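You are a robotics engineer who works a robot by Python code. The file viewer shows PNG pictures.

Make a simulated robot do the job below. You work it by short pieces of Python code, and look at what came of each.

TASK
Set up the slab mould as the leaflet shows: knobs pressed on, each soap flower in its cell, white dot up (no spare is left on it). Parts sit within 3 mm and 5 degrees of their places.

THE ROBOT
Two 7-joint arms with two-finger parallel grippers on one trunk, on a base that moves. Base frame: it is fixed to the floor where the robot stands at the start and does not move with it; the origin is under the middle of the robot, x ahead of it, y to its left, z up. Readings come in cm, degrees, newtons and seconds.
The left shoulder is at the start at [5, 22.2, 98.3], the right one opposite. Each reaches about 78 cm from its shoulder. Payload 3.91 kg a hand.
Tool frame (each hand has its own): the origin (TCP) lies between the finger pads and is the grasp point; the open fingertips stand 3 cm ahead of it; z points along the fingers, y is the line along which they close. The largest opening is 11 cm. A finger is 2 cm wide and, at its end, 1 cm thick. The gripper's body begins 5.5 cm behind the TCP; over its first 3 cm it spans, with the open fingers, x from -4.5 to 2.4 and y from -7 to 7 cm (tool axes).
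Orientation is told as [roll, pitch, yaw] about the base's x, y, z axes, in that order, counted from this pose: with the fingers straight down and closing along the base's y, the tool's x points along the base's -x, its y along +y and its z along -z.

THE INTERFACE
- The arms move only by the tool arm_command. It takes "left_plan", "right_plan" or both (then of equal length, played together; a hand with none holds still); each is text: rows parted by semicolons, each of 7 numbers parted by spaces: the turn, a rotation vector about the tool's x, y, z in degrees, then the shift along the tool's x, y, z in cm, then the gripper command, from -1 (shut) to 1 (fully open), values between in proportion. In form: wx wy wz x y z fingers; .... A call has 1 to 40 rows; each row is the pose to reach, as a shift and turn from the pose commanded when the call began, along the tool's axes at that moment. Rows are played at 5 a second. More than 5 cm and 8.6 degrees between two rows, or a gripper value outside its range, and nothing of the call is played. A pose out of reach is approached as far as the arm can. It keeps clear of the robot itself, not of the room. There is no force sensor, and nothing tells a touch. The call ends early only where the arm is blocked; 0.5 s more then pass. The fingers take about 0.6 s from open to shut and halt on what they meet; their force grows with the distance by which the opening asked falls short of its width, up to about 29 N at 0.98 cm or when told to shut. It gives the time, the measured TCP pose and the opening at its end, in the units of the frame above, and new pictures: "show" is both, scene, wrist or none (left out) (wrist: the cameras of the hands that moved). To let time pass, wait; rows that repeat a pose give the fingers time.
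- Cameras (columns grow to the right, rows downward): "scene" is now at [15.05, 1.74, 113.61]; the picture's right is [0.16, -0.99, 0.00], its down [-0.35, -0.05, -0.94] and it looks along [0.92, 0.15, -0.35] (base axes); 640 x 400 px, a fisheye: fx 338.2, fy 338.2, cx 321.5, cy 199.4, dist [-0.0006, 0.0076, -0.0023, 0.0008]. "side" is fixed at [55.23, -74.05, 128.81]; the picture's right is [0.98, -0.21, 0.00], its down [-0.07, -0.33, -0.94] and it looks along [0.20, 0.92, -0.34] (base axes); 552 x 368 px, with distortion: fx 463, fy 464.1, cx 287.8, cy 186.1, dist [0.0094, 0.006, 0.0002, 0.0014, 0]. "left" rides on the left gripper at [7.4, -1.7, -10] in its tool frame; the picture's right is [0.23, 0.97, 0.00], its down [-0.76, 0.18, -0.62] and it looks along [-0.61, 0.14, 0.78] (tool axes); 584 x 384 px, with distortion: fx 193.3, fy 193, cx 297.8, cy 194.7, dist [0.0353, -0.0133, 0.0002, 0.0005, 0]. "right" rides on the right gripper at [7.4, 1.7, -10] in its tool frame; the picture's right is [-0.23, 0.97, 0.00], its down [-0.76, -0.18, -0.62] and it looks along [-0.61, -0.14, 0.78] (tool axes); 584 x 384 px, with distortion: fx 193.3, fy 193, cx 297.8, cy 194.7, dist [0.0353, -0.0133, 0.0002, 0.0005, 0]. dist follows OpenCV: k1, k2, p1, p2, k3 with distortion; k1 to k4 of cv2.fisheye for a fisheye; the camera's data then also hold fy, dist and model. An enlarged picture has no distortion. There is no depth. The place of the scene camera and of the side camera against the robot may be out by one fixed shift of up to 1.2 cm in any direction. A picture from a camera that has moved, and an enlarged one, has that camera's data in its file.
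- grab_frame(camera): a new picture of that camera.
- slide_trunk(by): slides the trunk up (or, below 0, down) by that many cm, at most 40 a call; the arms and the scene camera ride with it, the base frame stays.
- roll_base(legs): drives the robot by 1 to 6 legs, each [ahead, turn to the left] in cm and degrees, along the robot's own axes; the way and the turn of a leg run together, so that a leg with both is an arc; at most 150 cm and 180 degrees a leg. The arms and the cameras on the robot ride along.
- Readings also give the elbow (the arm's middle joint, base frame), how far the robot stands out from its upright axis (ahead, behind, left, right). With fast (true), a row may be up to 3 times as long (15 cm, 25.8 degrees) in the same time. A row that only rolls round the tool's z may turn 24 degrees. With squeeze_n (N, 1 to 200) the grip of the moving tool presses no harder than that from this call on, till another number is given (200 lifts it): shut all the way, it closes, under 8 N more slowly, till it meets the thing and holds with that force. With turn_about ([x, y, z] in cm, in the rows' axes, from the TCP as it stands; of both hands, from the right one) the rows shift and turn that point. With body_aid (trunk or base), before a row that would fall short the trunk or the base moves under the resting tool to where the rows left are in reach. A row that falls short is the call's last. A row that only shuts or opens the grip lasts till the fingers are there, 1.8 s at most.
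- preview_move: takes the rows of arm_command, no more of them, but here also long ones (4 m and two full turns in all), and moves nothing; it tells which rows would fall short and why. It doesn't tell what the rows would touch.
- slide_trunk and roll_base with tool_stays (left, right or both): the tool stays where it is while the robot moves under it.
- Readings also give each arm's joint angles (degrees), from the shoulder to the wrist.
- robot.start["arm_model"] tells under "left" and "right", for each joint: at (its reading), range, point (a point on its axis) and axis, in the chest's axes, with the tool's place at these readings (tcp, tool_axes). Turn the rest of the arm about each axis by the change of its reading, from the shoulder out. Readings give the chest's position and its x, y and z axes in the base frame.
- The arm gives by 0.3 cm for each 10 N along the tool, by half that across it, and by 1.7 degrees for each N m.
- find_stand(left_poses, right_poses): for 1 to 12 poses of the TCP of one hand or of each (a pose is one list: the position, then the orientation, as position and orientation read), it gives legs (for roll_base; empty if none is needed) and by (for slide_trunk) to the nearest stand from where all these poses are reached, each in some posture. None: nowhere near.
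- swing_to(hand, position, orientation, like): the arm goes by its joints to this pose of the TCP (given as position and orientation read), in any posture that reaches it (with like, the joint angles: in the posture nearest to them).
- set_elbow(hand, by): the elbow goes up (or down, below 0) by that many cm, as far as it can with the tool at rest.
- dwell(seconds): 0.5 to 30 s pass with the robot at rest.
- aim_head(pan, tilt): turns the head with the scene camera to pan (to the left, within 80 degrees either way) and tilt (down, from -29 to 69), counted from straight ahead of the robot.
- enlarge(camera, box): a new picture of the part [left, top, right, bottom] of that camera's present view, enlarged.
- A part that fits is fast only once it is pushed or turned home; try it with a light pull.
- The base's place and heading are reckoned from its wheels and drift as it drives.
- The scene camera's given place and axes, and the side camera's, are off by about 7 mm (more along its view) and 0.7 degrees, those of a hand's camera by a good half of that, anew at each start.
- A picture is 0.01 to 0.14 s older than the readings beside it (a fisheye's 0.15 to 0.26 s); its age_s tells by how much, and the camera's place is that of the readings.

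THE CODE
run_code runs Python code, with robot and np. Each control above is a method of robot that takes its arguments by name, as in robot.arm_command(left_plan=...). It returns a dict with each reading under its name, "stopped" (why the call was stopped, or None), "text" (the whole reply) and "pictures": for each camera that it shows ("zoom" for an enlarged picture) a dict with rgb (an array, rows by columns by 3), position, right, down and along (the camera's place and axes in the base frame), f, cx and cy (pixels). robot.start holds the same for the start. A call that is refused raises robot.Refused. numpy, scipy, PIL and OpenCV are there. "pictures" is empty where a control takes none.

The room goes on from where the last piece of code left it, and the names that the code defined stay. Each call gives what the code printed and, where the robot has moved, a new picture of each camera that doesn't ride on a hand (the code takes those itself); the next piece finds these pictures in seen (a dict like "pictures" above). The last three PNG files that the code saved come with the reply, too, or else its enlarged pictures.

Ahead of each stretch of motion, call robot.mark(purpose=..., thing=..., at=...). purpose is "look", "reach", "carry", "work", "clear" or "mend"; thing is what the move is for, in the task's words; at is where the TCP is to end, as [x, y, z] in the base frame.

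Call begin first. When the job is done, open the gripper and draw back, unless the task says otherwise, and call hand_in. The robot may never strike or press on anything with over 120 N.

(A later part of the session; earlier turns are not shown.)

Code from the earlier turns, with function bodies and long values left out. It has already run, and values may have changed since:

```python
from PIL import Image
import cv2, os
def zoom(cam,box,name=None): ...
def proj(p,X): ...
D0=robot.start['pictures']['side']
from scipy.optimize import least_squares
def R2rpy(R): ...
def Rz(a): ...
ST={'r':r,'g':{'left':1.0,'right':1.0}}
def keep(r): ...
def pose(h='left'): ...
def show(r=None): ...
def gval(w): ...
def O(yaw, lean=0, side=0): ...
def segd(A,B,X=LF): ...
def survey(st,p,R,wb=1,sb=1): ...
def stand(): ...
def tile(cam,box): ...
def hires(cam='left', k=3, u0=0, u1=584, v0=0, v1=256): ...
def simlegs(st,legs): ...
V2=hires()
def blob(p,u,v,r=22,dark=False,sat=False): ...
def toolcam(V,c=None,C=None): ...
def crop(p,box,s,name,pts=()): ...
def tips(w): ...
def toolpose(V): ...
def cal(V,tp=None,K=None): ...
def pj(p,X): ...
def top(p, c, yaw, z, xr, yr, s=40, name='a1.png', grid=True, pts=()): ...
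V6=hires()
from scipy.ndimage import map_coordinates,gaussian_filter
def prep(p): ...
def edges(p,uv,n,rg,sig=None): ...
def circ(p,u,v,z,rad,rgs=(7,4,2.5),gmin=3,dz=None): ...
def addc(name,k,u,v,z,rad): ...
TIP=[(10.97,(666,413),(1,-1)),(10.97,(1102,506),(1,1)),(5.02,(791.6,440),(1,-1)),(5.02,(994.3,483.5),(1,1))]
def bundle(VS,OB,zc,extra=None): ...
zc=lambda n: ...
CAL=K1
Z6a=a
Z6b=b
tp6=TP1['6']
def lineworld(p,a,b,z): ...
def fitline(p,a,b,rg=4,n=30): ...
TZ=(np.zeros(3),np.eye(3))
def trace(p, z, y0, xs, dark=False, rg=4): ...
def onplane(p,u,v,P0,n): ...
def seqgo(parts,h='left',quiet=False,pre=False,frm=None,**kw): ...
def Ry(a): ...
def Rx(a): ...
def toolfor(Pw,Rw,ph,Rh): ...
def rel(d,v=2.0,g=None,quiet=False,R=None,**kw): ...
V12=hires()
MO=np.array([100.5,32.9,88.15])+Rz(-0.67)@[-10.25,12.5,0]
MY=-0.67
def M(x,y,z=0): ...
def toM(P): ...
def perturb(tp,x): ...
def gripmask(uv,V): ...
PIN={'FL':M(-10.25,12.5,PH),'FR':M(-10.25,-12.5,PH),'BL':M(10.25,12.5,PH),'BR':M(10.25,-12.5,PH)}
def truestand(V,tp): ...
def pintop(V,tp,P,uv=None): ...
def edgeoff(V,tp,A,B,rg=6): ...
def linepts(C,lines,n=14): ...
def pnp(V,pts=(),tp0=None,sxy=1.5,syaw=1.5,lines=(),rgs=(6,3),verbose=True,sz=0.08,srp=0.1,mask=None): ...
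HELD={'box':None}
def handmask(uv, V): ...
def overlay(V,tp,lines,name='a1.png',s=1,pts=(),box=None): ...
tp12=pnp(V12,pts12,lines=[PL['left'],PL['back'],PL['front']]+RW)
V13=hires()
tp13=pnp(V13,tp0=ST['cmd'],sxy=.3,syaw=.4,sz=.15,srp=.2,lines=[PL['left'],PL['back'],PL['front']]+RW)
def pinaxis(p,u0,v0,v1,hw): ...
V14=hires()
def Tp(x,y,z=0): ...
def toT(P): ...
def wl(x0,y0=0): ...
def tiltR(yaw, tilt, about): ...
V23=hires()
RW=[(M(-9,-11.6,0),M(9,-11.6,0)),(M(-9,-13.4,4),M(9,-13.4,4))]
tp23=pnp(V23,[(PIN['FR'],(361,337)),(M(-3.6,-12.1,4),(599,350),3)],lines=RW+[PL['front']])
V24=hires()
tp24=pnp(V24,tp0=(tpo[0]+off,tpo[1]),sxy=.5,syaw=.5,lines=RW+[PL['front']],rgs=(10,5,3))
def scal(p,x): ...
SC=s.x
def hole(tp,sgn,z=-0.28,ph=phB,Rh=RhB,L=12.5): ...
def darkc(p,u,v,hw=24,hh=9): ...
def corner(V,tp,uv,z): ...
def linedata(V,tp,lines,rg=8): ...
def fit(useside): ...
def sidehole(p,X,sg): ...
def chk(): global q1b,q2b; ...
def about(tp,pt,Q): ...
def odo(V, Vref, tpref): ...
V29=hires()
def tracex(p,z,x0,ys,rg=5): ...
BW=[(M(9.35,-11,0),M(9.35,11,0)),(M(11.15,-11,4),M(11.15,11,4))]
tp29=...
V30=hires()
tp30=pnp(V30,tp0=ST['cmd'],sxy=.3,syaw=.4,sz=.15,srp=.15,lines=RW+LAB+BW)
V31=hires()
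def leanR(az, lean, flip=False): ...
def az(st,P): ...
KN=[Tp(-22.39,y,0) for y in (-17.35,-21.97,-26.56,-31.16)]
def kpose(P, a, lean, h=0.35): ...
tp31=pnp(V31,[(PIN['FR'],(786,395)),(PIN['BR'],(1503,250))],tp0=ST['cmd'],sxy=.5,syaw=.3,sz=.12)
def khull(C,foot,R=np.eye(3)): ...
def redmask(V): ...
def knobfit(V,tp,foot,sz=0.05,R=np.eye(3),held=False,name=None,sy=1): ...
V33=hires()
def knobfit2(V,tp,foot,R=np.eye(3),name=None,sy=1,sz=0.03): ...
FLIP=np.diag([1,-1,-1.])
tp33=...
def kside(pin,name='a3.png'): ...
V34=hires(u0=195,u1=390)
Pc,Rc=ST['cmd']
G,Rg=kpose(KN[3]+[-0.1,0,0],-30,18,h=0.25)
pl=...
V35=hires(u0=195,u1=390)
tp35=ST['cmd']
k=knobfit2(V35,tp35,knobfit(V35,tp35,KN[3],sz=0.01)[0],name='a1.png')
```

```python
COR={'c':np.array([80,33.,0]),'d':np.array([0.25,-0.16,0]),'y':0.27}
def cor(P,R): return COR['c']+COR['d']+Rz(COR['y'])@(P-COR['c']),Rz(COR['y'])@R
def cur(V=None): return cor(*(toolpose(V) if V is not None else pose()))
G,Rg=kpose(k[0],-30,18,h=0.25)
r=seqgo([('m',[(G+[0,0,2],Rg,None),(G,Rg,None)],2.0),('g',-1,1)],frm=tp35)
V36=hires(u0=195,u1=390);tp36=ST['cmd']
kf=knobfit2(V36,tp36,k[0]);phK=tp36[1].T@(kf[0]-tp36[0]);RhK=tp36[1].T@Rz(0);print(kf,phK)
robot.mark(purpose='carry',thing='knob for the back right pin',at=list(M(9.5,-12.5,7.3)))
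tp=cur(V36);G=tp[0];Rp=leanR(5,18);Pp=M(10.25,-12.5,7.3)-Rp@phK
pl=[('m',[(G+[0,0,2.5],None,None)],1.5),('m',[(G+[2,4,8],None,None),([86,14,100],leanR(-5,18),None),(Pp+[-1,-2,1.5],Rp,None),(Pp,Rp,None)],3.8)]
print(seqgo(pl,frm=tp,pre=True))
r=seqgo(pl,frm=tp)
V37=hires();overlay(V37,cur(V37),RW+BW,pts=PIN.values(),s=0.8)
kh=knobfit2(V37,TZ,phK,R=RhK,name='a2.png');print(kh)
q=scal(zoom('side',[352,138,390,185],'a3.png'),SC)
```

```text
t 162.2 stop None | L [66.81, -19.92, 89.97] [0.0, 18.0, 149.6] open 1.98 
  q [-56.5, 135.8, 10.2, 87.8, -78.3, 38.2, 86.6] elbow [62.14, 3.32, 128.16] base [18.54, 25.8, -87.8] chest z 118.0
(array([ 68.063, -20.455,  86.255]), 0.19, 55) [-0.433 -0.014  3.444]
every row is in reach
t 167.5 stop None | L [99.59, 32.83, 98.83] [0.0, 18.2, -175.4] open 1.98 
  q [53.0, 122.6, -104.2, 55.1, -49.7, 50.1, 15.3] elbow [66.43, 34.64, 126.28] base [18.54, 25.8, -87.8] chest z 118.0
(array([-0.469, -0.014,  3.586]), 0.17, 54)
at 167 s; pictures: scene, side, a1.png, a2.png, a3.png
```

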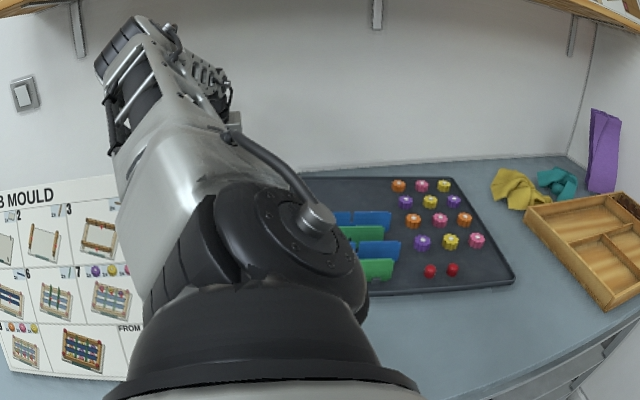

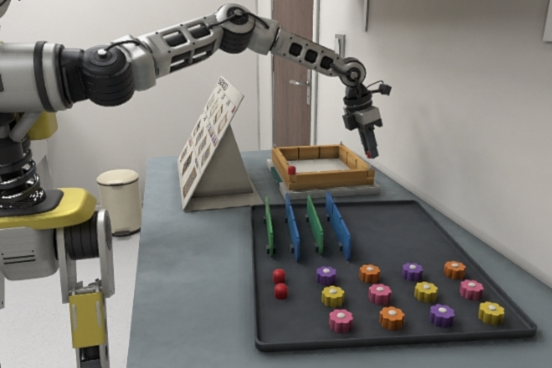

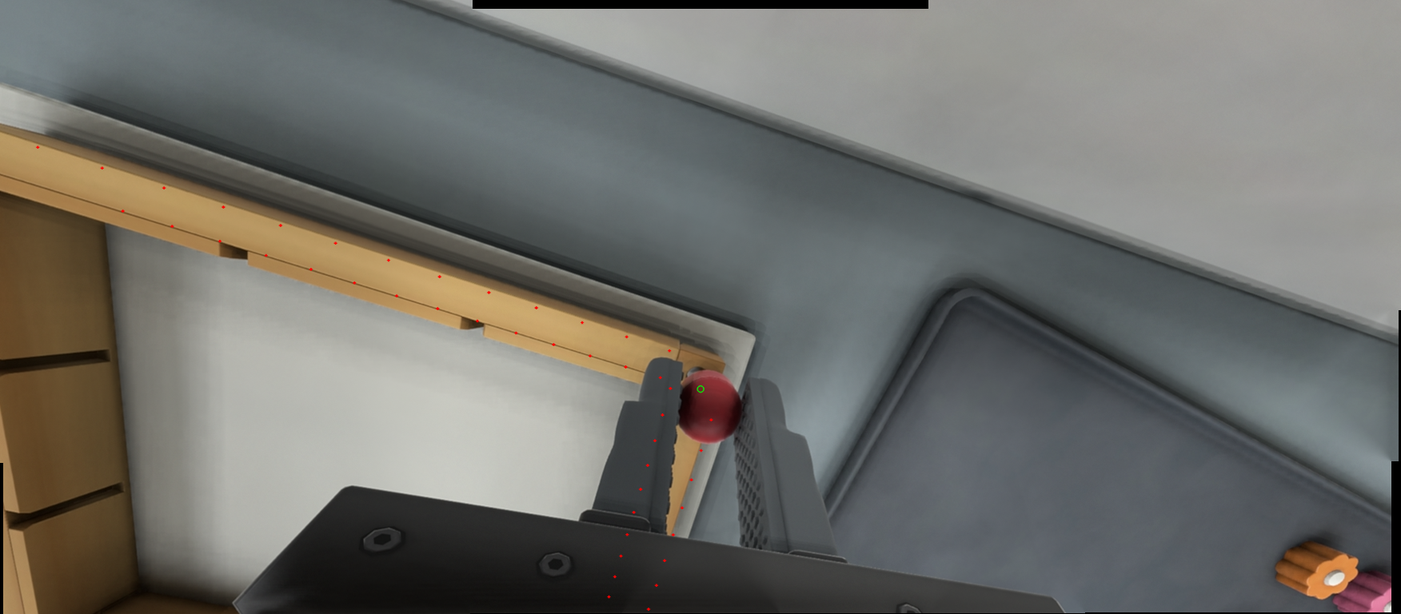

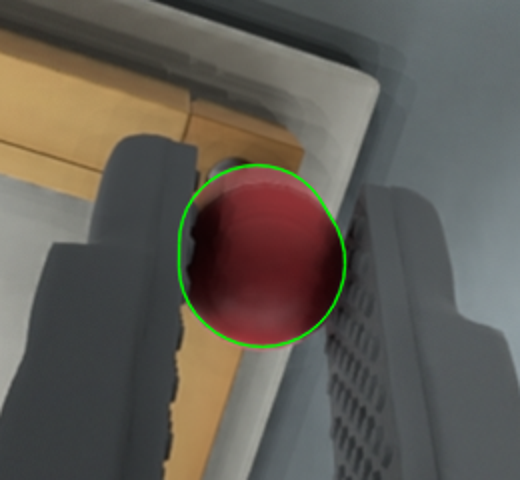

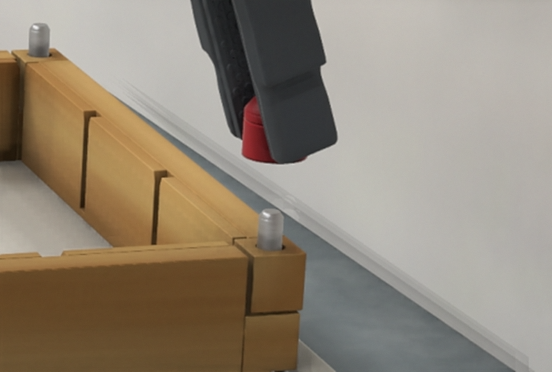

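```python
GEO=dict(H=3.87,oF=0,oB=0,oL=0,oR=0,px=12.4,py=14.9,lab=-11.38,PH=4.98)
def boxes(G,have):
    H=G['H'];B={'R':((-9.35,9.35),(-13.4+G['oR'],-11.6+G['oR']),(0,H)),'L':((-9.35,9.35),(11.6+G['oL'],13.4+G['oL']),(0,H)),
       'B':((9.35+G['oB'],11.15+G['oB']),(-13.4,13.4),(0,H)),'F':((-11.15+G['oF'],-9.35+G['oF']),(-13.4,13.4),(0,H))}
    out=[B[k] for k in have if k in B]
    out+=[((sx*10.25-1.1,sx*10.25+1.1),(sy*12.5-1.1,sy*12.5+1.1),(0,6)) for sx in (-1,1) for sy in (-1,1)]
    if '1' in have: out.append(((3.0,3.4),(-11.6,11.6),(0,5)))
    if '2' in have: out.append(((-3.4,-3.0),(-11.6,11.6),(0,5)))
    if '3' in have: out.append(((-9.35,9.35),(3.7,4.2),(0,5)))
    if '4' in have: out.append(((-9.35,9.35),(-4.2,-3.7),(0,5)))
    return out
def hidden(cam,X,bx,pad=0.06):
    d=cam-X;L=np.linalg.norm(d,axis=1);d=d/L[:,None];h=np.zeros(len(X),bool)
    for b in bx:
        b=np.array(b,float);lo=(b[:,0]-pad-X)/d;hi=(b[:,1]+pad-X)/d;t0=np.minimum(lo,hi).max(1);t1=np.maximum(lo,hi).min(1)
        h|=(t1>np.maximum(t0,0.45))&(t0<L)
    return h
def feats(G,have,cam):
    # points (M frame), tangents, dark flag, label
    F=[];H=G['H']
    def add(A,B,dark,lab,r=0,out=None,n=16):
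        A=np.array(A,float);B=np.array(B,float);X=np.linspace(A,B,n);t=(B-A)/np.linalg.norm(B-A)
        if r:
            o=np.cross(t,X-cam);o/=np.linalg.norm(o,axis=1)[:,None];o*=np.sign(o@out)[:,None];X=X+r*o
        F.append((X,np.tile(t,(n,1)),np.full(n,dark),np.full(n,lab,object)))
    for k,ax,sg,c,L in (('R',1,-1,12.5,8.8),('L',1,1,12.5,8.8),('B',0,1,10.25,11),('F',0,-1,10.25,11)):
        if k not in have: continue
        def P(w,l,z):
            p=[l,l,z];p[ax]=sg*(c+w)+G['o'+k];return p
        o=np.zeros(3);o[ax]=sg;w=sg*G['_cam'][ax]-c
        add(P(-.395,-L,H),P(-.395,L,H),True,k+'s')
        if w<0.7: add(P(.85,-L,H-.05),P(.85,L,H-.05),False,k+'o',.05,o+[0,0,.3])
        if w>-0.7: add(P(-.85,-L,H-.05),P(-.85,L,H-.05),False,k+'i',.05,-o+[0,0,.3])
        if w<-2: add(P(-.88,-L,0.02),P(-.88,L,0.02),False,k+'b')
    hx,hy=G['px']-.3,G['py']-.3;c=G['_cam']
    if c[0]>-13:
        add((-hx,-14,-.3),(-hx,-7.6,-.3),False,'pF',.3,np.array([-1,0,.3]),6);add((-hx,7.6,-.3),(-hx,14,-.3),False,'pF',.3,np.array([-1,0,.3]),6)
    add((G['lab'],-6.6,.04),(G['lab'],6.6,.04),False,'lab',n=10)
    if c[0]<13: add((hx,-14,-.3),(hx,14,-.3),False,'pB',.3,np.array([1,0,.3]))
    if c[1]<15.5: add((-11.5,hy,-.3),(11.5,hy,-.3),False,'pL',.3,np.array([0,1,.3]))
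    if c[1]>-15.5: add((-11.5,-hy,-.3),(11.5,-hy,-.3),False,'pR',.3,np.array([0,-1,.3]))
    return [np.concatenate([f[i] for f in F]) for i in range(4)]
def M3(X): return np.asarray(X)@Rz(MY).T+MO
def ridge(p,uv,n,rg):
    t=np.arange(-rg-3,rg+3.01,0.25);tg=np.stack([-n[:,1],n[:,0]],1);val=0;sm=prep(p)[0]
    for o in (-3,-1.5,0,1.5,3):
        Q=uv[:,None]+t[None,:,None]*n[:,None]+o*tg[:,None];val=val+map_coordinates(sm,[Q[...,1],Q[...,0]],order=1,mode='nearest')/5
    s=np.minimum(val[:,:-20],val[:,20:])-val[:,10:-10];tt=t[10:-10];s2=(val[:,:-20]+val[:,20:])/2-val[:,10:-10]
    k=np.clip(s.argmax(1),2,len(tt)-3);i=np.arange(len(uv));a,b,c=s2[i,k-2],s2[i,k],s2[i,k+2]
    H,W=sm.shape;ok=(uv[:,0]>8)&(uv[:,0]<W-12)&(uv[:,1]>14)&(uv[:,1]<H-4)&(np.abs(tt[k])<rg)
    return tt[k]+np.clip(0.5*(a-c)/np.minimum(a-2*b+c,-1e-6),-1,1)*0.5,s[i,k]*ok
def measure(V,tp,G,rg,K=None):
    C=cal(V,tp,K);cam=toM(C['position']);G=dict(G,_cam=cam);X,Tn,dk,lab=feats(G,V['have'],cam);W=M3(X);uv=pj(C,W)
    t=pj(C,W+1e-3*Tn@Rz(MY).T)-uv;t/=np.linalg.norm(t,axis=1)[:,None];n=np.c_[t[:,1],-t[:,0]]
    d,g=edges(V,uv,n,rg);d2,g2=ridge(V,uv,n,rg);d=np.where(dk,d2,d);g=np.where(dk,g2,g)
    hb=HELD['box'];HELD['box']=V.get('box');ok=(g>2.5)&((W-C['position'])@C['along']>1)&~gripmask(uv,V)&~hidden(cam,X,boxes(G,V['have']));ok[ok]&=~handmask(uv[ok],V);HELD['box']=hb
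    return dict(cam=cam,ok=ok,E=(uv+d[:,None]*n)[ok],n=n[ok],lab=lab[ok],w=np.where(dk,1/0.8,1/1.5)[ok]*np.array([0.6 if l[1]=='b' else 1 for l in lab[ok]]))
def lres(V,tp,G,m,K=None):
    X=feats(dict(G,_cam=m['cam']),V['have'],m['cam'])[0][m['ok']];return ((pj(cal(V,tp,K),M3(X))-m['E'])*m['n']).sum(1)
def rob(r,c=0.8): return np.sign(r)*np.sqrt(c*c*np.log1p((r/c)**2))
def locate(V,tp0,sxy=0.4,syaw=0.25,sz=0.07,srp=0.1,rgs=(10,5,3),pts=(),verbose=True):
    x=np.zeros(6);sg=np.array([sxy,sxy,sz,srp,srp,syaw])
    for rg in rgs:
        m=measure(V,perturb(tp0,x),GEO,rg);X=M3(feats(dict(GEO,_cam=m['cam']),V['have'],m['cam'])[0][m['ok']])
        def f(x):
            C=cal(V,perturb(tp0,x));return np.concatenate([x/sg,rob(((pj(C,X)-m['E'])*m['n']).sum(1)*m['w'],rg/4)*0.7]+[(pj(C,p[0])-p[1])/p[2] for p in pts])
        s=least_squares(f,x);x=s.x
    tp=perturb(tp0,x);res=lres(V,tp,GEO,m)
    if verbose: print(' ',' '.join('%s%d:%.1f'%(l,(m['lab']==l).sum(),np.median(res[m['lab']==l])) for l in dict.fromkeys(m['lab'])),'| shift',x.round(2),'sd',np.sqrt(np.diag(np.linalg.inv(s.jac.T@s.jac)))[[0,1,5]].round(2),'M',toM(tp[0]).round(2))
    return tp
wb=lambda L,z:((-L,L),(-.95,.95),(z,z+4))
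BA=[(V6,tp6,'',((-13,9.7),(-.95,.95),(0.2,4.6)),1.73),(V12,tp12,'R',wb(11.2,.1),1.75),(V13,tp13,'R',wb(11.2,.1),1.75),(V14,None,'RL',None,3.3),(V23,tp23,'RL',wb(13.4,-.3),1.78),(V24,tp24,'RL',wb(13.4,-.3),1.78),
    (V29,tp29,'RLB',wb(13.4,-.2),1.76),(V30,tp30,'RLB',wb(13.4,-.2),1.76),(V31,tp31,'RLBF',None,3.37),(V33,tp33,'RLBF',((-1.1,1.1),(-1.1,1.1),(1.2,3.3)),2.01),(V37,cur(V37),'RLBF',((-1.6,1.3),(-1.1,1.1),(1.2,3.8)),1.98)]
TPS=[]
for V,tp,hv,bx,op in BA:
    V.update(have=hv,box=bx,open=op);tp=tp or odo(V,V12,tp12);t0=toolpose(V);tp=(np.r_[tp[0][:2],t0[0][2]],Rz(R2rpy(tp[1])[2]-R2rpy(t0[1])[2])@t0[1])
    TPS.append((tp,locate(V,tp)))
```

```text
pF6:-0.6 lab10:0.4 pB3:-0.1 pL10:0.2 pR9:-0.3 | shift [-0.04 -0.01  0.06  0.05  0.   -0.03] sd [0.04 0.04 0.13] M [  3.22 -15.68  15.91]
  Rs14:0.0 Ro16:0.1 Rb16:-1.3 pF5:-0.3 lab1:0.5 pB9:0.0 pL14:0.1 | shift [-0.03 -0.   -0.   -0.    0.01  0.06] sd [0.04 0.04 0.1 ] M [ 0.71  6.34 15.69]
  Rs12:-0.1 Ro13:0.4 Rb10:-2.0 pF4:0.1 lab6:1.1 pB6:-0.1 pL7:-0.0 | shift [-0.03 -0.    0.03 -0.    0.05  0.06] sd [0.05 0.03 0.14] M [-0.02 12.37  9.78]
  Rs5:0.1 Ro8:0.0 Rb8:-1.1 pF4:-0.6 lab8:0.5 pB9:-0.2 | shift [-0.1  -0.02  0.05  0.01 -0.    0.07] sd [0.04 0.04 0.14] M [ 1.44 -5.94 13.03]
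  Rs12:0.1 Ro13:-0.0 Rb14:-1.0 pF4:-0.3 lab2:1.2 | shift [-0.06  0.03 -0.01 -0.01 -0.01 -0.02] sd [0.07 0.04 0.12] M [  5.1  -11.36  15.92]
  Rs9:-0.0 Ro9:0.2 Rb10:-1.0 pF4:-1.2 lab8:0.5 pB9:-0.2 | shift [-0.17  0.04  0.02  0.01  0.01  0.24] sd [0.04 0.06 0.17] M [ 4.64 -2.32 15.88]
  Rs8:0.2 Ro8:-0.1 Rb9:-1.3 Bs11:0.1 Bo12:0.3 Bb14:-1.3 pF2:0.3 lab7:-0.1 | shift [-0.12  0.09 -0.06 -0.01  0.03 -0.  ] sd [0.03 0.05 0.13] M [-8.9  -6.02 12.93]
  Lb6:-0.0 Bs3:0.2 Bo9:0.3 Bb14:-1.9 pF2:1.5 lab5:-0.0 | shift [-0.11  0.02  0.02  0.02 -0.01 -0.01] sd [0.03 0.05 0.18] M [-10.35   0.02   7.23]
  Rs15:-0.1 Ro16:1.2 Rb16:-1.0 Bs3:0.0 Bo3:-0.1 Bb3:-2.3 Fs5:0.0 Fo6:0.2 | shift [-0.05  0.09  0.01 -0.01 -0.01  0.02] sd [0.02 0.02 0.08] M [ -7.32 -13.85  13.  ]
  Rs15:0.1 Ro15:-0.1 Rb16:-1.1 Bs3:-0.2 Bo2:0.1 Fs5:0.1 Fo6:0.7 pF6:-1.8 | shift [-0.01  0.12  0.06 -0.01 -0.08 -0.18] sd [0.02 0.03 0.09] M [-10.11 -12.44  10.41]
  Ro1:-0.2 Ls4:-0.0 Lb1:3.7 Bs11:-0.1 Bi11:0.3 Fb3:-0.6 pR2:0.6 | shift [-0.18 -0.08 -0.03 -0.03 -0.02 -0.13] sd [0.03 0.05 0.08] M [  9.43 -12.75  10.56]
at 167 s; pictures: none, as the robot has not moved
```

```python
gk=['H','oF','oB','oL','oR','px','py','lab'];gs=np.array([.1,.03,.03,.03,.03,.1,.1,.1]);g0=np.array([GEO[k] for k in gk])
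MS=[measure(b[0],t[1],GEO,3) for b,t in zip(BA,TPS)];K0=dict(CAL)
PP=[(0,Z6a,'BR',(116,241),1.5),(0,Z6b,'FL',(98,270),1.5),(1,V12,'FL',(703.5,592),1),(1,V12,'FR',(1189.5,676),1),(1,V12,'BR',(1546,233),1),(4,V23,'FR',(361,337),1),(6,V29,'BR',(1279.5,651),1),(8,V31,'FR',(786,395),1),(8,V31,'BR',(1503,250),1.5),(9,V33,'BR',(1641,384),1.5)]
def unp(x):
    G=dict(GEO,**dict(zip(gk,g0+x[:8])));K={'dc':K0['dc']+x[8:11],'dw':K0['dw']+x[11:14]};return G,K,x[14],x[15],x[16:].reshape(-1,6)
def fb(x):
    G,K,dz,dp,D=unp(x);r=[x[:8]/gs,x[8:11]/[.06,.04,.1],x[11:14]/.12,[dz/.2,dp/.1],(D/[1,1,.06,.1,.1,.3]).ravel()]
    tps=[perturb((t[0][0]+[0,0,dz],t[0][1]),d) for t,d in zip(TPS,D)]
    for b,tp,m in zip(BA,tps,MS): r.append(rob(lres(b[0],tp,G,m,K)*m['w']*np.array([0.3 if l[1]=='b' else 1 for l in m['lab']]))*0.7)
    for i,V,k,uv,s in PP: r.append((pj(cal(V,tps[i],K),PIN[k]+[0,0,dp])-uv)/s)
    tc=cal(V2,TZ,K);r+=[(pj(tc,[s[0],s[1]*(w/2+.05),3])-uv)/1.5 for w,uv,s in TIP]
    return np.concatenate(r)
s=least_squares(fb,np.zeros(16+6*len(BA)),max_nfev=12);G_,K_,dz,dp,D=unp(s.x)
print({k:round(v,3) for k,v in G_.items()},K_,'dz',dz,'dp',dp,'sd',np.sqrt(np.diag(np.linalg.inv(s.jac.T@s.jac)))[:16]);print(D[:,2:].round(2).T, s.fun[-28:].round(1))
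```

```text
{'H': np.float64(3.928), 'oF': np.float64(0.033), 'oB': np.float64(0.008), 'oL': np.float64(0.003), 'oR': np.float64(-0.034), 'px': np.float64(12.428), 'py': np.float64(14.893), 'lab': np.float64(-11.366), 'PH': 4.98} {'dc': array([-0.043,  0.112, -0.123]), 'dw': array([-0.14 ,  0.305, -0.082])} dz 0.053317790650695945 dp 0.09735949415786371 sd [0.033 0.02  0.024 0.029 0.017 0.018 0.026 0.028 0.028 0.022 0.047 0.06  0.066 0.072 0.061 0.032]
[[ 0.02 -0.01  0.02  0.02  0.   -0.   -0.05  0.01 -0.01  0.03 -0.02]
 [ 0.01 -0.01 -0.01  0.01  0.    0.01 -0.03  0.02  0.01  0.01 -0.02]
 [ 0.02  0.03  0.03 -0.   -0.    0.01  0.05 -0.    0.01 -0.05 -0.02]
 [-0.05  0.    0.07  0.04  0.01  0.29  0.04 -0.02  0.03 -0.22 -0.14]] [ 0.1 -0.1 -0.  -0.3 -1.  -0.6  1.  -0.5 -0.9  0.5 -0.2  0.6  0.8  0.8  0.7  0.6  0.4  1.  -0.9 -0.6 -0.5 -0.1 -0.   0.2  0.6  0.  -0.2 -0.2]
at 167 s; pictures: none, as the robot has not moved
```

```python
GEO.update({k:float(G_[k]) for k in gk});CAL=K_;MO[2]=88.10;PH=5.07;HW=GEO['H']
PIN={k:M(x,y,PH) for k,(x,y) in dict(FL=(-10.25,12.5),FR=(-10.25,-12.5),BL=(10.25,12.5),BR=(10.25,-12.5)).items()}
tp37=locate(V37,cur(V37));print(toM(cur(V37)[0]))
for sz_ in (0.001,):
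    kh=knobfit2(V37,TZ,phK,R=RhK,sz=sz_);K=tp37[0]+tp37[1]@kh[0];print(kh,toM(K))
q=scal(zoom('side',[362,148,388,180],'a3.png'),SC)
a=np.linspace(0,2*np.pi,16);crop(q,(150,40,420,340),2.5,'a1.png',list(pj(q,K+np.c_[1.035*np.cos(a),1.035*np.sin(a),0*a]))+[pj(q,PIN['BR'])])
```

```text
Ro1:-1.8 Ls4:-0.5 Lb14:1.3 Bs11:-0.1 Bi11:0.4 Fb3:0.6 pR2:0.5 | shift [-0.17 -0.05 -0.03 -0.02 -0.04 -0.11] sd [0.03 0.06 0.08] M [  9.44 -12.73  10.61]
[  9.613 -12.669  10.639]
(array([-0.389, -0.034,  3.444]), 0.49, 54) [ 10.144 -12.623   7.215]
at 167 s; pictures: a3.png, a1.png
```

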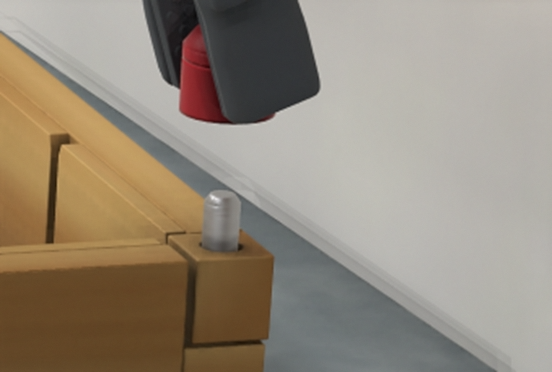

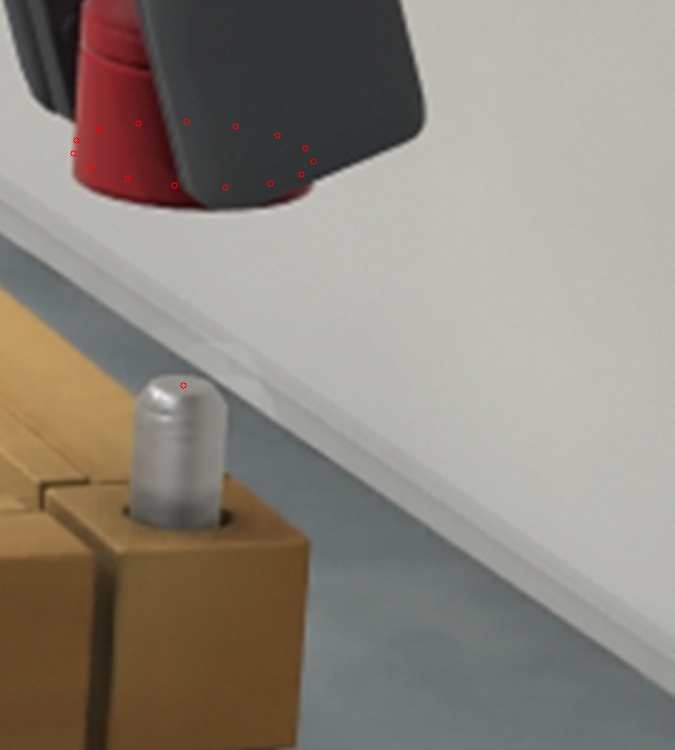

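```python
K=M(10.144,-12.623,7.02);P=tp37[0]+(M(10.25,-12.5,7.02)-K)
r=seqgo([('m',[(P+[0,0,-1.5],None,None)],1.0),('m',[(P+[0,0,-2.62],None,None)],0.5)],frm=tp37)
def kcheck(pin,z,name='a1.png'):
    c=proj(D0,pin);q=scal(zoom('side',[int(c[0])-13,int(c[1])-12,int(c[0])+13,int(c[1])+8]),SC);a=np.linspace(0,2*np.pi,17)
    F_=np.r_[pin[:2],MO[2]+z];u,v=pj(q,F_).astype(int);d=(F_-q['position'])[:2];an=np.arctan2(d[1],d[0])+np.pi+np.linspace(-np.pi/2,np.pi/2,7)
    crop(q,(max(u-130,0),max(v-170,0),min(u+130,552),min(v+70,372)),2,name,pj(q,F_+np.c_[1.035*np.cos(an),1.035*np.sin(an),0*an]))
kcheck(PIN['BR'],4.4)
```

```text
t 169.4 stop None | L [99.72, 32.97, 96.22] [0.0, 18.2, -175.3] open 1.98 
  q [56.1, 120.6, -108.9, 54.1, -49.0, 47.5, 14.9] elbow [67.28, 34.21, 125.07] base [18.54, 25.8, -87.8] chest z 118.0
at 169 s; pictures: scene, side, a1.png
```

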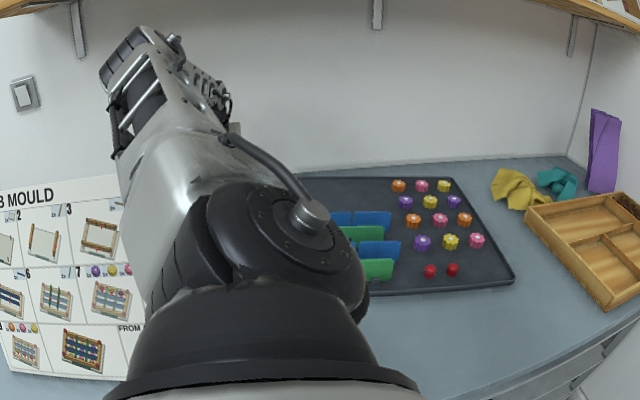

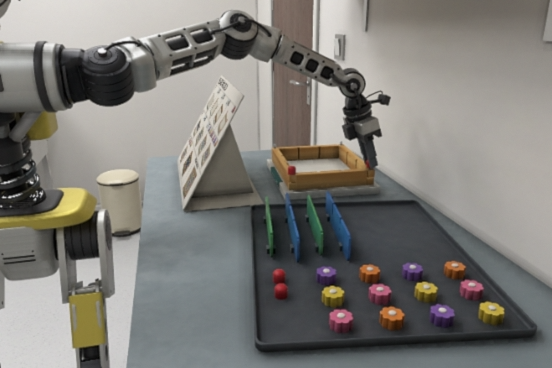

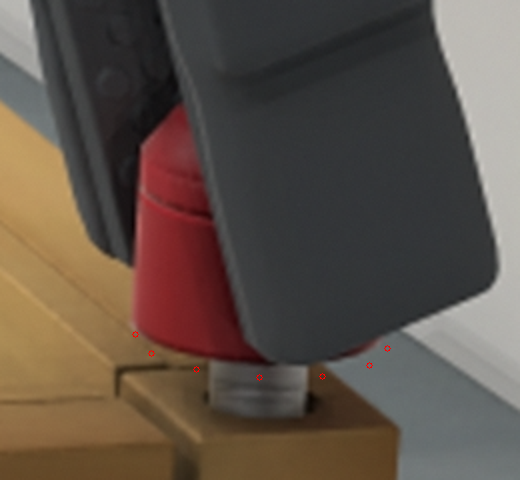

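```python
def press(pin,gap,what,over=0.62):
    Pc,Rc=ST['cmd'];robot.mark(purpose='work',thing=what,at=list(Pc-[0,0,gap]))
    seqgo([('m',[(Pc+[0,0,-gap-over],None,None)],0.35),('g',-1,1)],frm=ST['cmd']);kcheck(pin,HW,'a1.png')
    seqgo([('m',[(Pc+[0,0,-gap-0.05],None,None)],0.5)],frm=ST['cmd'],quiet=True);Pc,Rc=ST['cmd']
    seqgo([('g',-1,2),('m',[(Pc+[0,0,0.5],None,None)],0.3)],frm=ST['cmd'],squeeze_n=2);kcheck(pin,HW,'a2.png')
press(PIN['BR'],0.57,'press the back right knob on and try it')
```

```text
t 170.9 stop None | L [99.75, 32.92, 95.61] [-0.1, 18.7, -175.4] open 1.98 
  q [57.9, 120.3, -109.8, 53.9, -50.5, 47.0, 15.4] elbow [67.27, 34.61, 124.08] base [18.54, 25.8, -87.8] chest z 117.92
t 173.4 stop None | L [99.73, 32.99, 95.88] [0.0, 18.2, -175.3] open 2.08 
  q [57.1, 120.7, -108.8, 54.0, -50.4, 47.9, 15.2] elbow [67.06, 34.42, 124.44] base [18.54, 25.8, -87.8] chest z 117.78
at 173 s; pictures: scene, side, a1.png, a2.png
```

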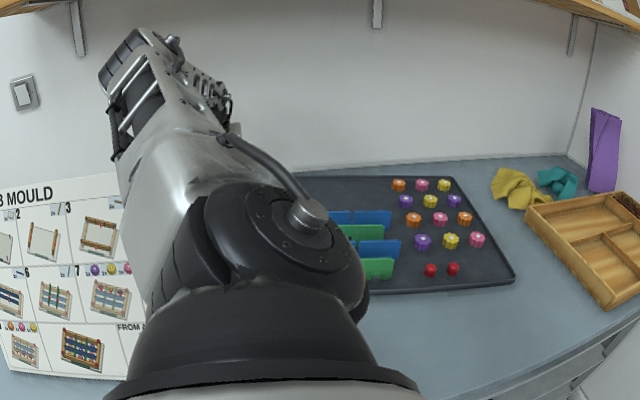

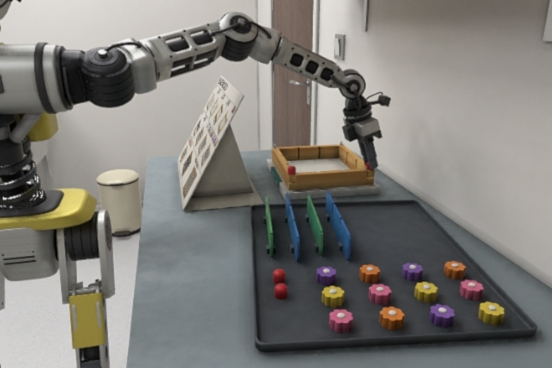

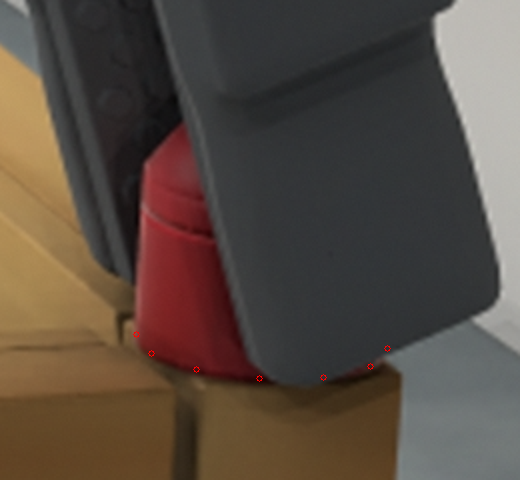

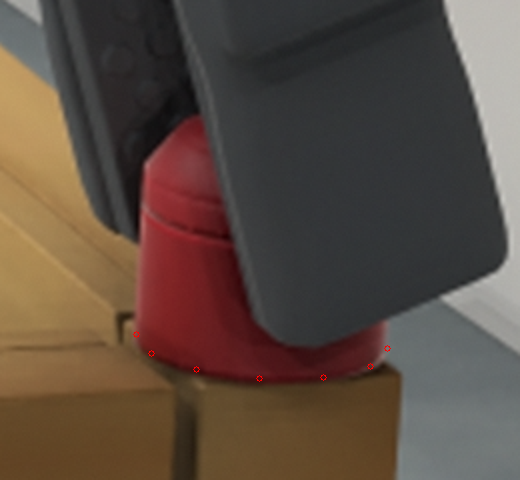

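```python
robot.mark(purpose='clear',thing='back right knob',at=list(M(8,-14,12)))
r=seqgo([('g',gval(3.4),1)],frm=ST['cmd'],squeeze_n=200,quiet=True)
COR['d']=np.array([0.15,-0.15,0]);COR['y']=0.2
tp=cur();Rg=O(225);G=KN[1]+[0,0,3.3]
robot.mark(purpose='reach',thing='knob for the front left pin',at=list(G))
pl=[('m',[(tp[0]+[-0.7,0,3],None,None),([86,14,100],leanR(20,8),None),(G+[2,4,7.5],O(220),None),(G+[0,0,3.5],Rg,None)],4.0,8)]
r=seqgo(pl,frm=tp)
V38=hires(u0=195,u1=390);tp38=cur(V38)
k=knobfit2(V38,tp38,knobfit(V38,tp38,KN[1],sz=0.01)[0],name='a1.png',sz=0.01);print(k,k[0]-KN[1])
if k[1]<0.6 and np.linalg.norm(k[0]-KN[1])<0.8:
    G=k[0]+[0,0,3.25]
    r=seqgo([('m',[(G+[0,0,2],Rg,None),(G,Rg,None)],2.0),('g',-1,1)],frm=tp38)
    robot.mark(purpose='carry',thing='knob for the front left pin',at=list(M(-10.25,12.5,7.2)))
    r=seqgo([('m',[(G+[0,0,3],None,None)],1.5),('m',[(G+[1.5,3,8],None,None),([79,18,100],O(245),None),([81,36,101],O(250),None)],3.8)],frm=ST['cmd'])
```

```text
t 177.9 stop None | L [68.33, -10.84, 92.99] [0.0, -0.1, -135.3] open 3.34 
  q [-36.3, 125.0, -4.7, 93.5, -55.3, 47.8, 132.5] elbow [65.99, 11.3, 130.47] base [18.54, 25.8, -87.8] chest z 118.08
(array([ 68.691, -11.16 ,  86.251]), 0.72, 124) [-0.109 -0.302  0.001]
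at 178 s; pictures: scene, side, a1.png
```

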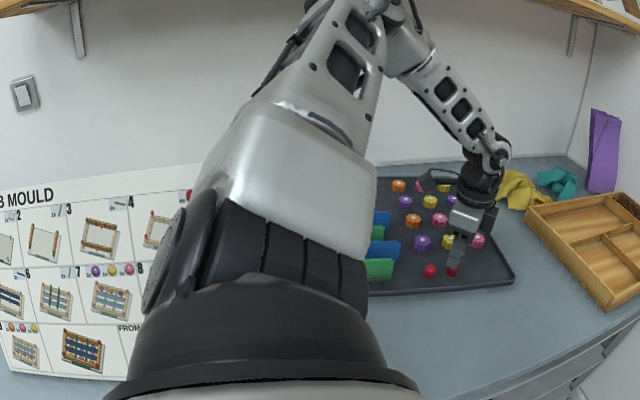

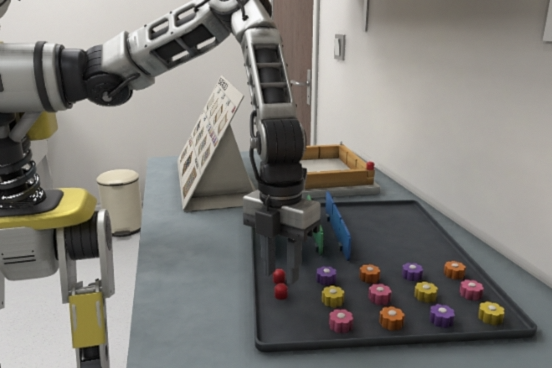

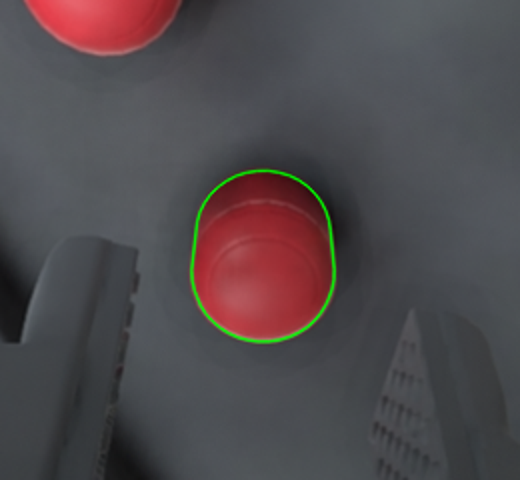

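```python
G=k[0]+[0,0,3.2]
r=seqgo([('m',[(G+[0,0,2],Rg,None),(G,Rg,None)],2.0),('g',-1,1)],frm=tp38)
robot.mark(purpose='carry',thing='knob for the front left pin',at=list(M(-10.25,12.5,7.2)))
r=seqgo([('m',[(G+[0,0,3],None,None)],1.5),('m',[(G+[1.5,3,8],None,None),([80,18,100],O(245),None),([82,36,101],O(250),None)],3.8)],frm=ST['cmd'])
r=keep(robot.roll_base(legs=[[-13,0.6]]));show()
V39=hires();V39.update(have='RLBF',box=((-1.2,1.2),(-1.1,1.1),(1.2,3.5)),open=2.0)
tp39=locate(V39,cur(V39),sxy=.6,syaw=.5,rgs=(16,8,4,3));print(truestand(V39,tp39))
def oview(V,tp,name='a1.png',s=0.7):
    m=measure(V,tp,GEO,3);X=M3(feats(dict(GEO,_cam=m['cam']),V['have'],m['cam'])[0][m['ok']]);im=V['rgb'].copy()
    for u,v in pj(cal(V,tp),X): cv2.circle(im,(int(round(u*8)),int(round(v*8))),14,(255,0,0),-1,cv2.LINE_AA,3)
    Image.fromarray(im).resize((int(im.shape[1]*s),int(im.shape[0]*s)),Image.LANCZOS).save(name)
oview(V39,tp39)
```

```text
t 179.5 stop None | L [68.53, -10.88, 89.49] [0.1, -0.1, -134.8] open 2.0 
  q [-43.8, 124.4, -2.1, 91.8, -55.7, 43.2, 133.0] elbow [66.14, 9.72, 128.62] base [18.54, 25.8, -87.8] chest z 118.08
t 184.0 stop None | L [81.78, 36.3, 100.98] [-0.3, -0.2, -110.0] open 2.0 
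  q [36.0, 146.6, -107.4, 92.7, -33.3, 51.1, 74.1] elbow [58.47, 36.93, 137.0] base [18.54, 25.8, -87.8] chest z 118.07
t 185.6 stop None | L [81.04, 50.22, 101.02] [-0.2, -0.2, -109.3] open 2.0 
  q [35.9, 146.6, -107.3, 92.7, -33.4, 51.1, 74.2] elbow [57.8, 50.57, 136.71] base [18.26, 38.91, -86.8] chest z 117.96
  Rs5:-0.0 Ro4:-0.2 Rb9:-0.8 Ls14:-0.0 Lo4:0.7 Bs13:0.0 Bo16:0.2 Bb16:-0.5 Fs9:-0.2 Fo10:0.3 pF7:-0.5 | shift [ 0.02 -0.21 -0.01 -0.    0.01 -0.09] sd [0.02 0.02 0.05] M [-9.3   4.29 12.87]
(np.float64(18.4), np.float64(38.43), np.float64(-86.69), np.float64(117.96))
at 186 s; pictures: scene, side, a1.png
```

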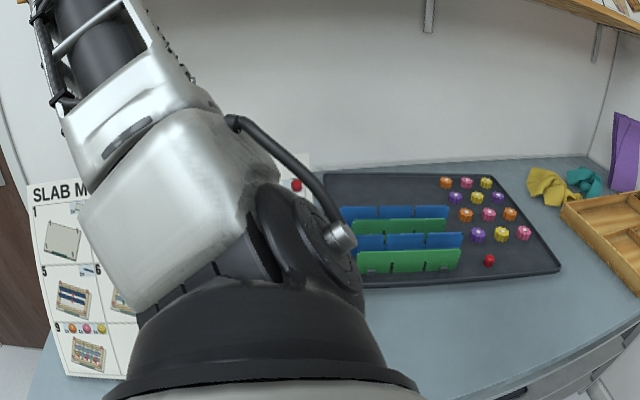

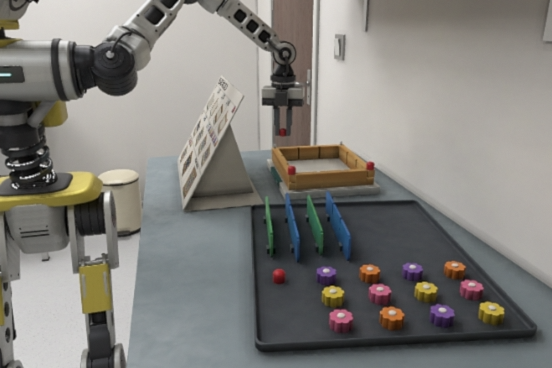

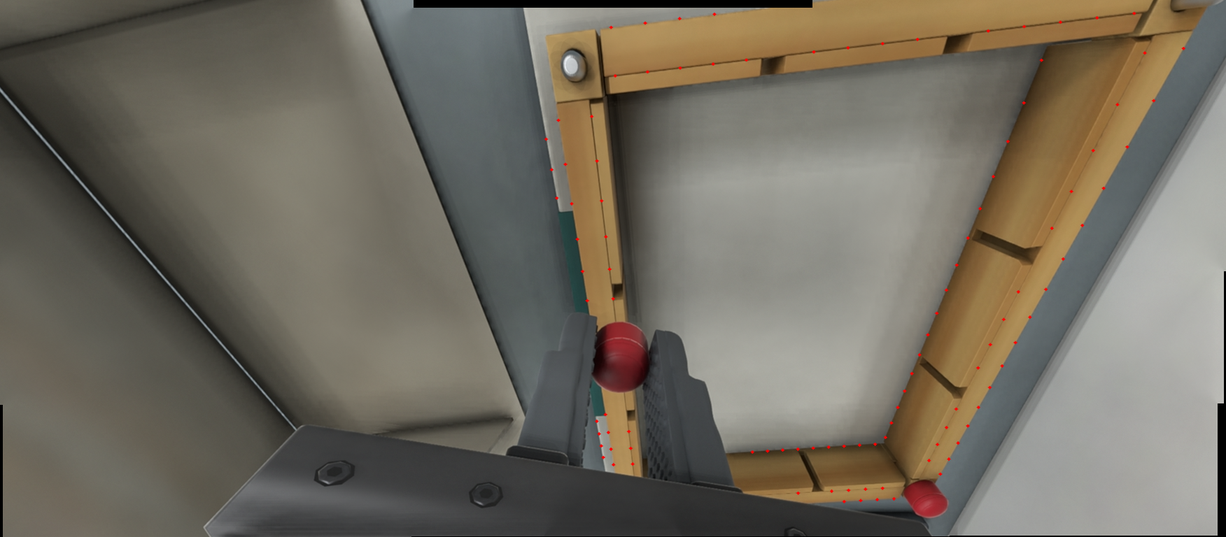

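```python
def setcor(V,tp):
    P,R=toolpose(V);Q=tp[1]@R.T;d=tp[0]-P;d[2]=0;COR.update(c=P,d=d,y=float(np.degrees(np.arctan2(Q[1,0],Q[0,0]))));print('cor',d,round(COR['y'],2))
setcor(V39,tp39)
kh=knobfit2(V39,TZ,np.array([0,0,3.28]),R=FLIP,sz=0.02);print(kh)
Rp=O(250);P=M(-10.25,12.5,6.2)-Rp@kh[0]
r=seqgo([('m',[(P+[0,-0.5,2],Rp,None),(P,Rp,None)],2.5)],frm=tp39)
V40=hires();V40.update(have='RLBF',box=V39['box'],open=2.0)
tp40=locate(V40,cur(V40));K=tp40[0]+tp40[1]@kh[0];print(toM(K))
def kpred(K,pin,name='a1.png'):
    c=proj(D0,pin);q=scal(zoom('side',[int(c[0])-13,int(c[1])-14,int(c[0])+13,int(c[1])+6]),SC);u,v=pj(q,K).astype(int)
    d=(K-q['position'])[:2];an=np.arctan2(d[1],d[0])+np.pi+np.linspace(-np.pi/2,np.pi/2,7)
    crop(q,(max(u-130,0),max(v-110,0),min(u+130,552),min(v+130,372)),2,name,list(pj(q,K+np.c_[1.035*np.cos(an),1.035*np.sin(an),0*an]))+[pj(q,pin)])
kpred(K,PIN['FL'])
```

```text
cor [ 0.113 -0.355  0.   ] 0.11
(array([-0.116,  0.007,  3.281]), 0.29, 62)
t 187.4 stop None | L [80.15, 58.7, 97.51] [-0.3, 0.2, -109.9] open 2.0 
  q [41.0, 143.6, -123.8, 84.5, -24.1, 47.6, 55.9] elbow [58.42, 52.03, 134.57] base [18.32, 38.85, -87.1] chest z 117.95
  Ls15:-0.0 Li12:0.1 Bs5:-0.2 Bo10:0.4 Bb11:-0.4 Fo3:0.0 pF3:0.4 pB1:-0.1 | shift [-0.05 -0.13  0.03 -0.01 -0.01  0.09] sd [0.04 0.03 0.09] M [-10.28  12.53   9.33]
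[-10.325  12.441   6.045]
at 187 s; pictures: scene, side, a1.png
```

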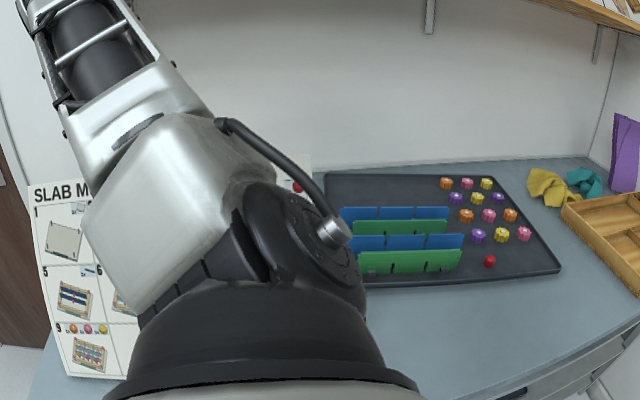

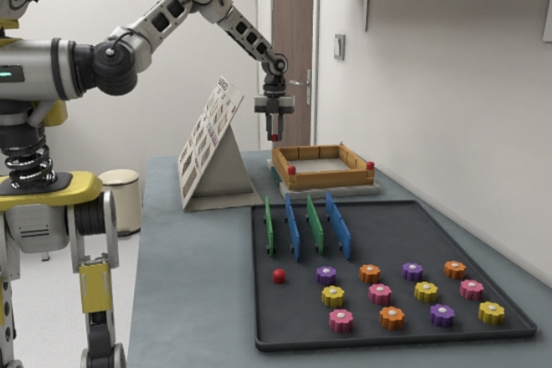

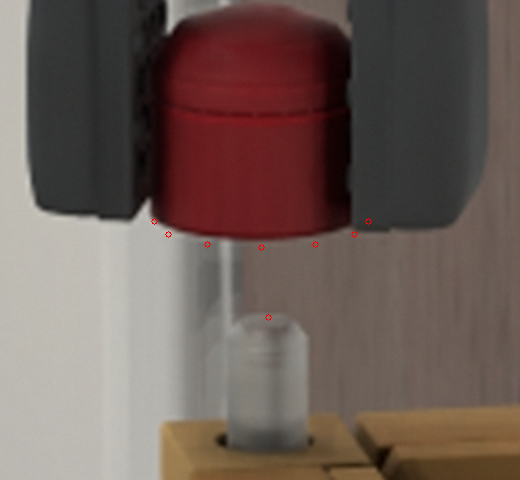

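```python
def footz(pin):
    c=proj(D0,pin);q=scal(zoom('side',[int(c[0])-13,int(c[1])-12,int(c[0])+13,int(c[1])+8]),SC);m=redmask(q)>0
    F_=np.r_[pin[:2],MO[2]+4.4];d=(F_-q['position'])*[1,1,0];d/=np.linalg.norm(d);side=np.array([d[1],-d[0],0]);zs=[]
    for an in np.radians([-40,-25,-10,10,25]):
        Pn=F_+1.0*(-d*np.cos(an)+side*np.sin(an));u,v=pj(q,Pn).astype(int);rows=np.nonzero(m[max(v-80,0):v+60,u])[0]
        if len(rows)>5: zs.append(onplane(q,u,rows.max()+max(v-80,0)+1,Pn,d)[2]-MO[2])
    return round(min(zs),2) if zs else None
P=tp40[0]+[0.11,0.05,0]
r=seqgo([('m',[(P+[0,0,-0.5],None,None)],0.6),('m',[(P+[0,0,-1.65],None,None)],0.5)],frm=tp40)
z=footz(PIN['FL']);print(z)
if z<4.7: press(PIN['FL'],z-HW+0.02,'press the front left knob on and try it');print(footz(PIN['FL']))
else: kcheck(PIN['FL'],4.45)
```

```text
t 189.7 stop None | L [80.24, 58.45, 95.93] [-0.1, 0.2, -109.8] open 2.0 
  q [42.4, 142.0, -125.3, 84.2, -24.0, 45.6, 55.9] elbow [59.27, 52.15, 133.85] base [18.32, 38.85, -87.1] chest z 117.91
4.53
t 191.1 stop None | L [80.09, 58.48, 95.3] [0.0, 0.2, -109.7] open 2.0 
  q [43.2, 141.1, -126.2, 83.9, -24.0, 44.7, 56.0] elbow [59.71, 52.14, 133.35] base [18.32, 38.85, -87.1] chest z 117.88
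t 193.2 stop None | L [80.25, 58.44, 95.66] [-0.3, -0.2, -110.1] open 2.1 
  q [42.8, 141.7, -125.7, 83.9, -23.7, 45.9, 55.5] elbow [59.44, 52.24, 133.58] base [18.32, 38.84, -87.1] chest z 118.0
3.83
at 193 s; pictures: scene, side, a1.png, a2.png
```

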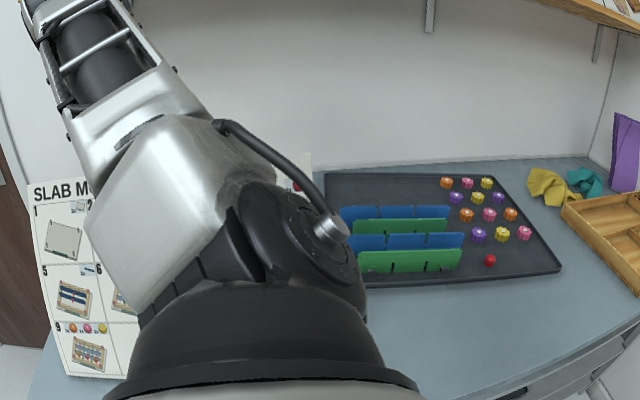

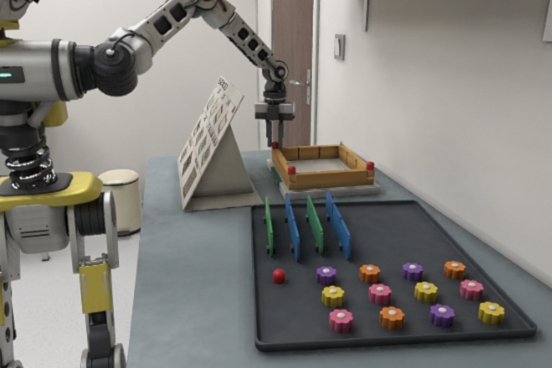

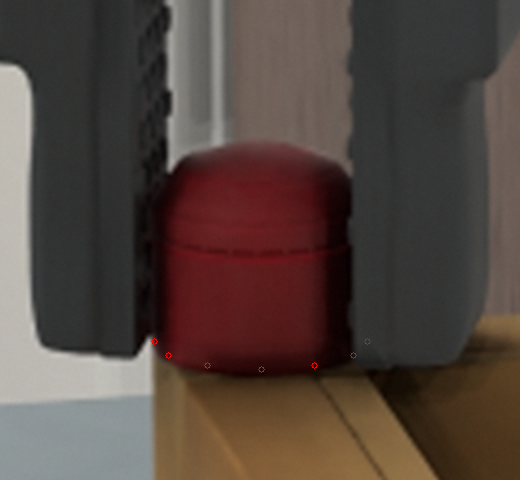

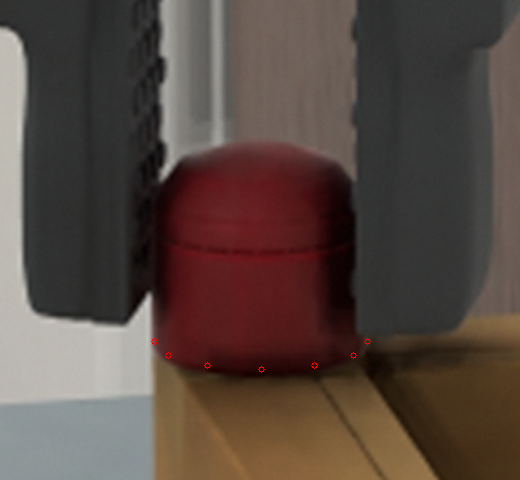

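```python
robot.mark(purpose='clear',thing='front left knob',at=list(M(-9,10,13)))
r=seqgo([('g',gval(3.4),1)],frm=ST['cmd'],squeeze_n=200,quiet=True)
ts=(18.45,38.45,-86.9,118)
for l in (24,27,30):
    print(l,'BL',survey(ts,*kpose(M(10.25,12.5,4),22,l,h=.15)))
    for a in (-45,-30): print('  k1',a,survey(ts,*kpose(KN[0],a,l,h=.15)))
tp=cur();G,Rg=kpose(KN[0]+[0,0,-0.1],-38,27,h=0.2)
pl=[('m',[(tp[0]+[0,0,3.5],None,None),([83,44,101],O(235),None),([80,16,100],tiltR(185,14,-10),None),(G+[1.5,4,7.5],tiltR(150,24,-33),None),(G+[0,0,3.5],Rg,None)],4.0,8)]
print(seqgo(pl,frm=tp,pre=True))
```

```text
24 BL psi -10..45  best c 10.7 Ez 124 q [  47.  114. -139.   44.   -1.   38.    1.]
  k1 -45 psi 20..55  best c 19.9 Ez 131 q [-52. 141.  -4.  94. -89.  20.  87.]
  k1 -30 psi 20..50  best c 20.5 Ez 130 q [-55. 143.  -1.  92. -84.  28.  99.]
27 BL psi -55..50  best c 11.3 Ez 125 q [  43.  115. -136.   49.   -1.   32.    2.]
  k1 -45 psi 20..55  best c 20.0 Ez 131 q [ -52.  141.   -4.   97. -103.   21.  101.]
  k1 -30 psi 20..50  best c 20.6 Ez 130 q [-55. 144.  -1.  94. -94.  29. 109.]
30 BL psi -55..50  best c 11.6 Ez 126 q [  40.  117. -133.   54.   -1.   26.    2.]
  k1 -45 psi 20..55  best c 20.0 Ez 131 q [ -52.  141.   -4.   99. -116.   22.  114.]
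  k1 -30 psi 20..50  best c 20.7 Ez 130 q [ -55.  144.   -1.   96. -103.   30.  118.]
every row is in reach
at 194 s; pictures: scene, side
```

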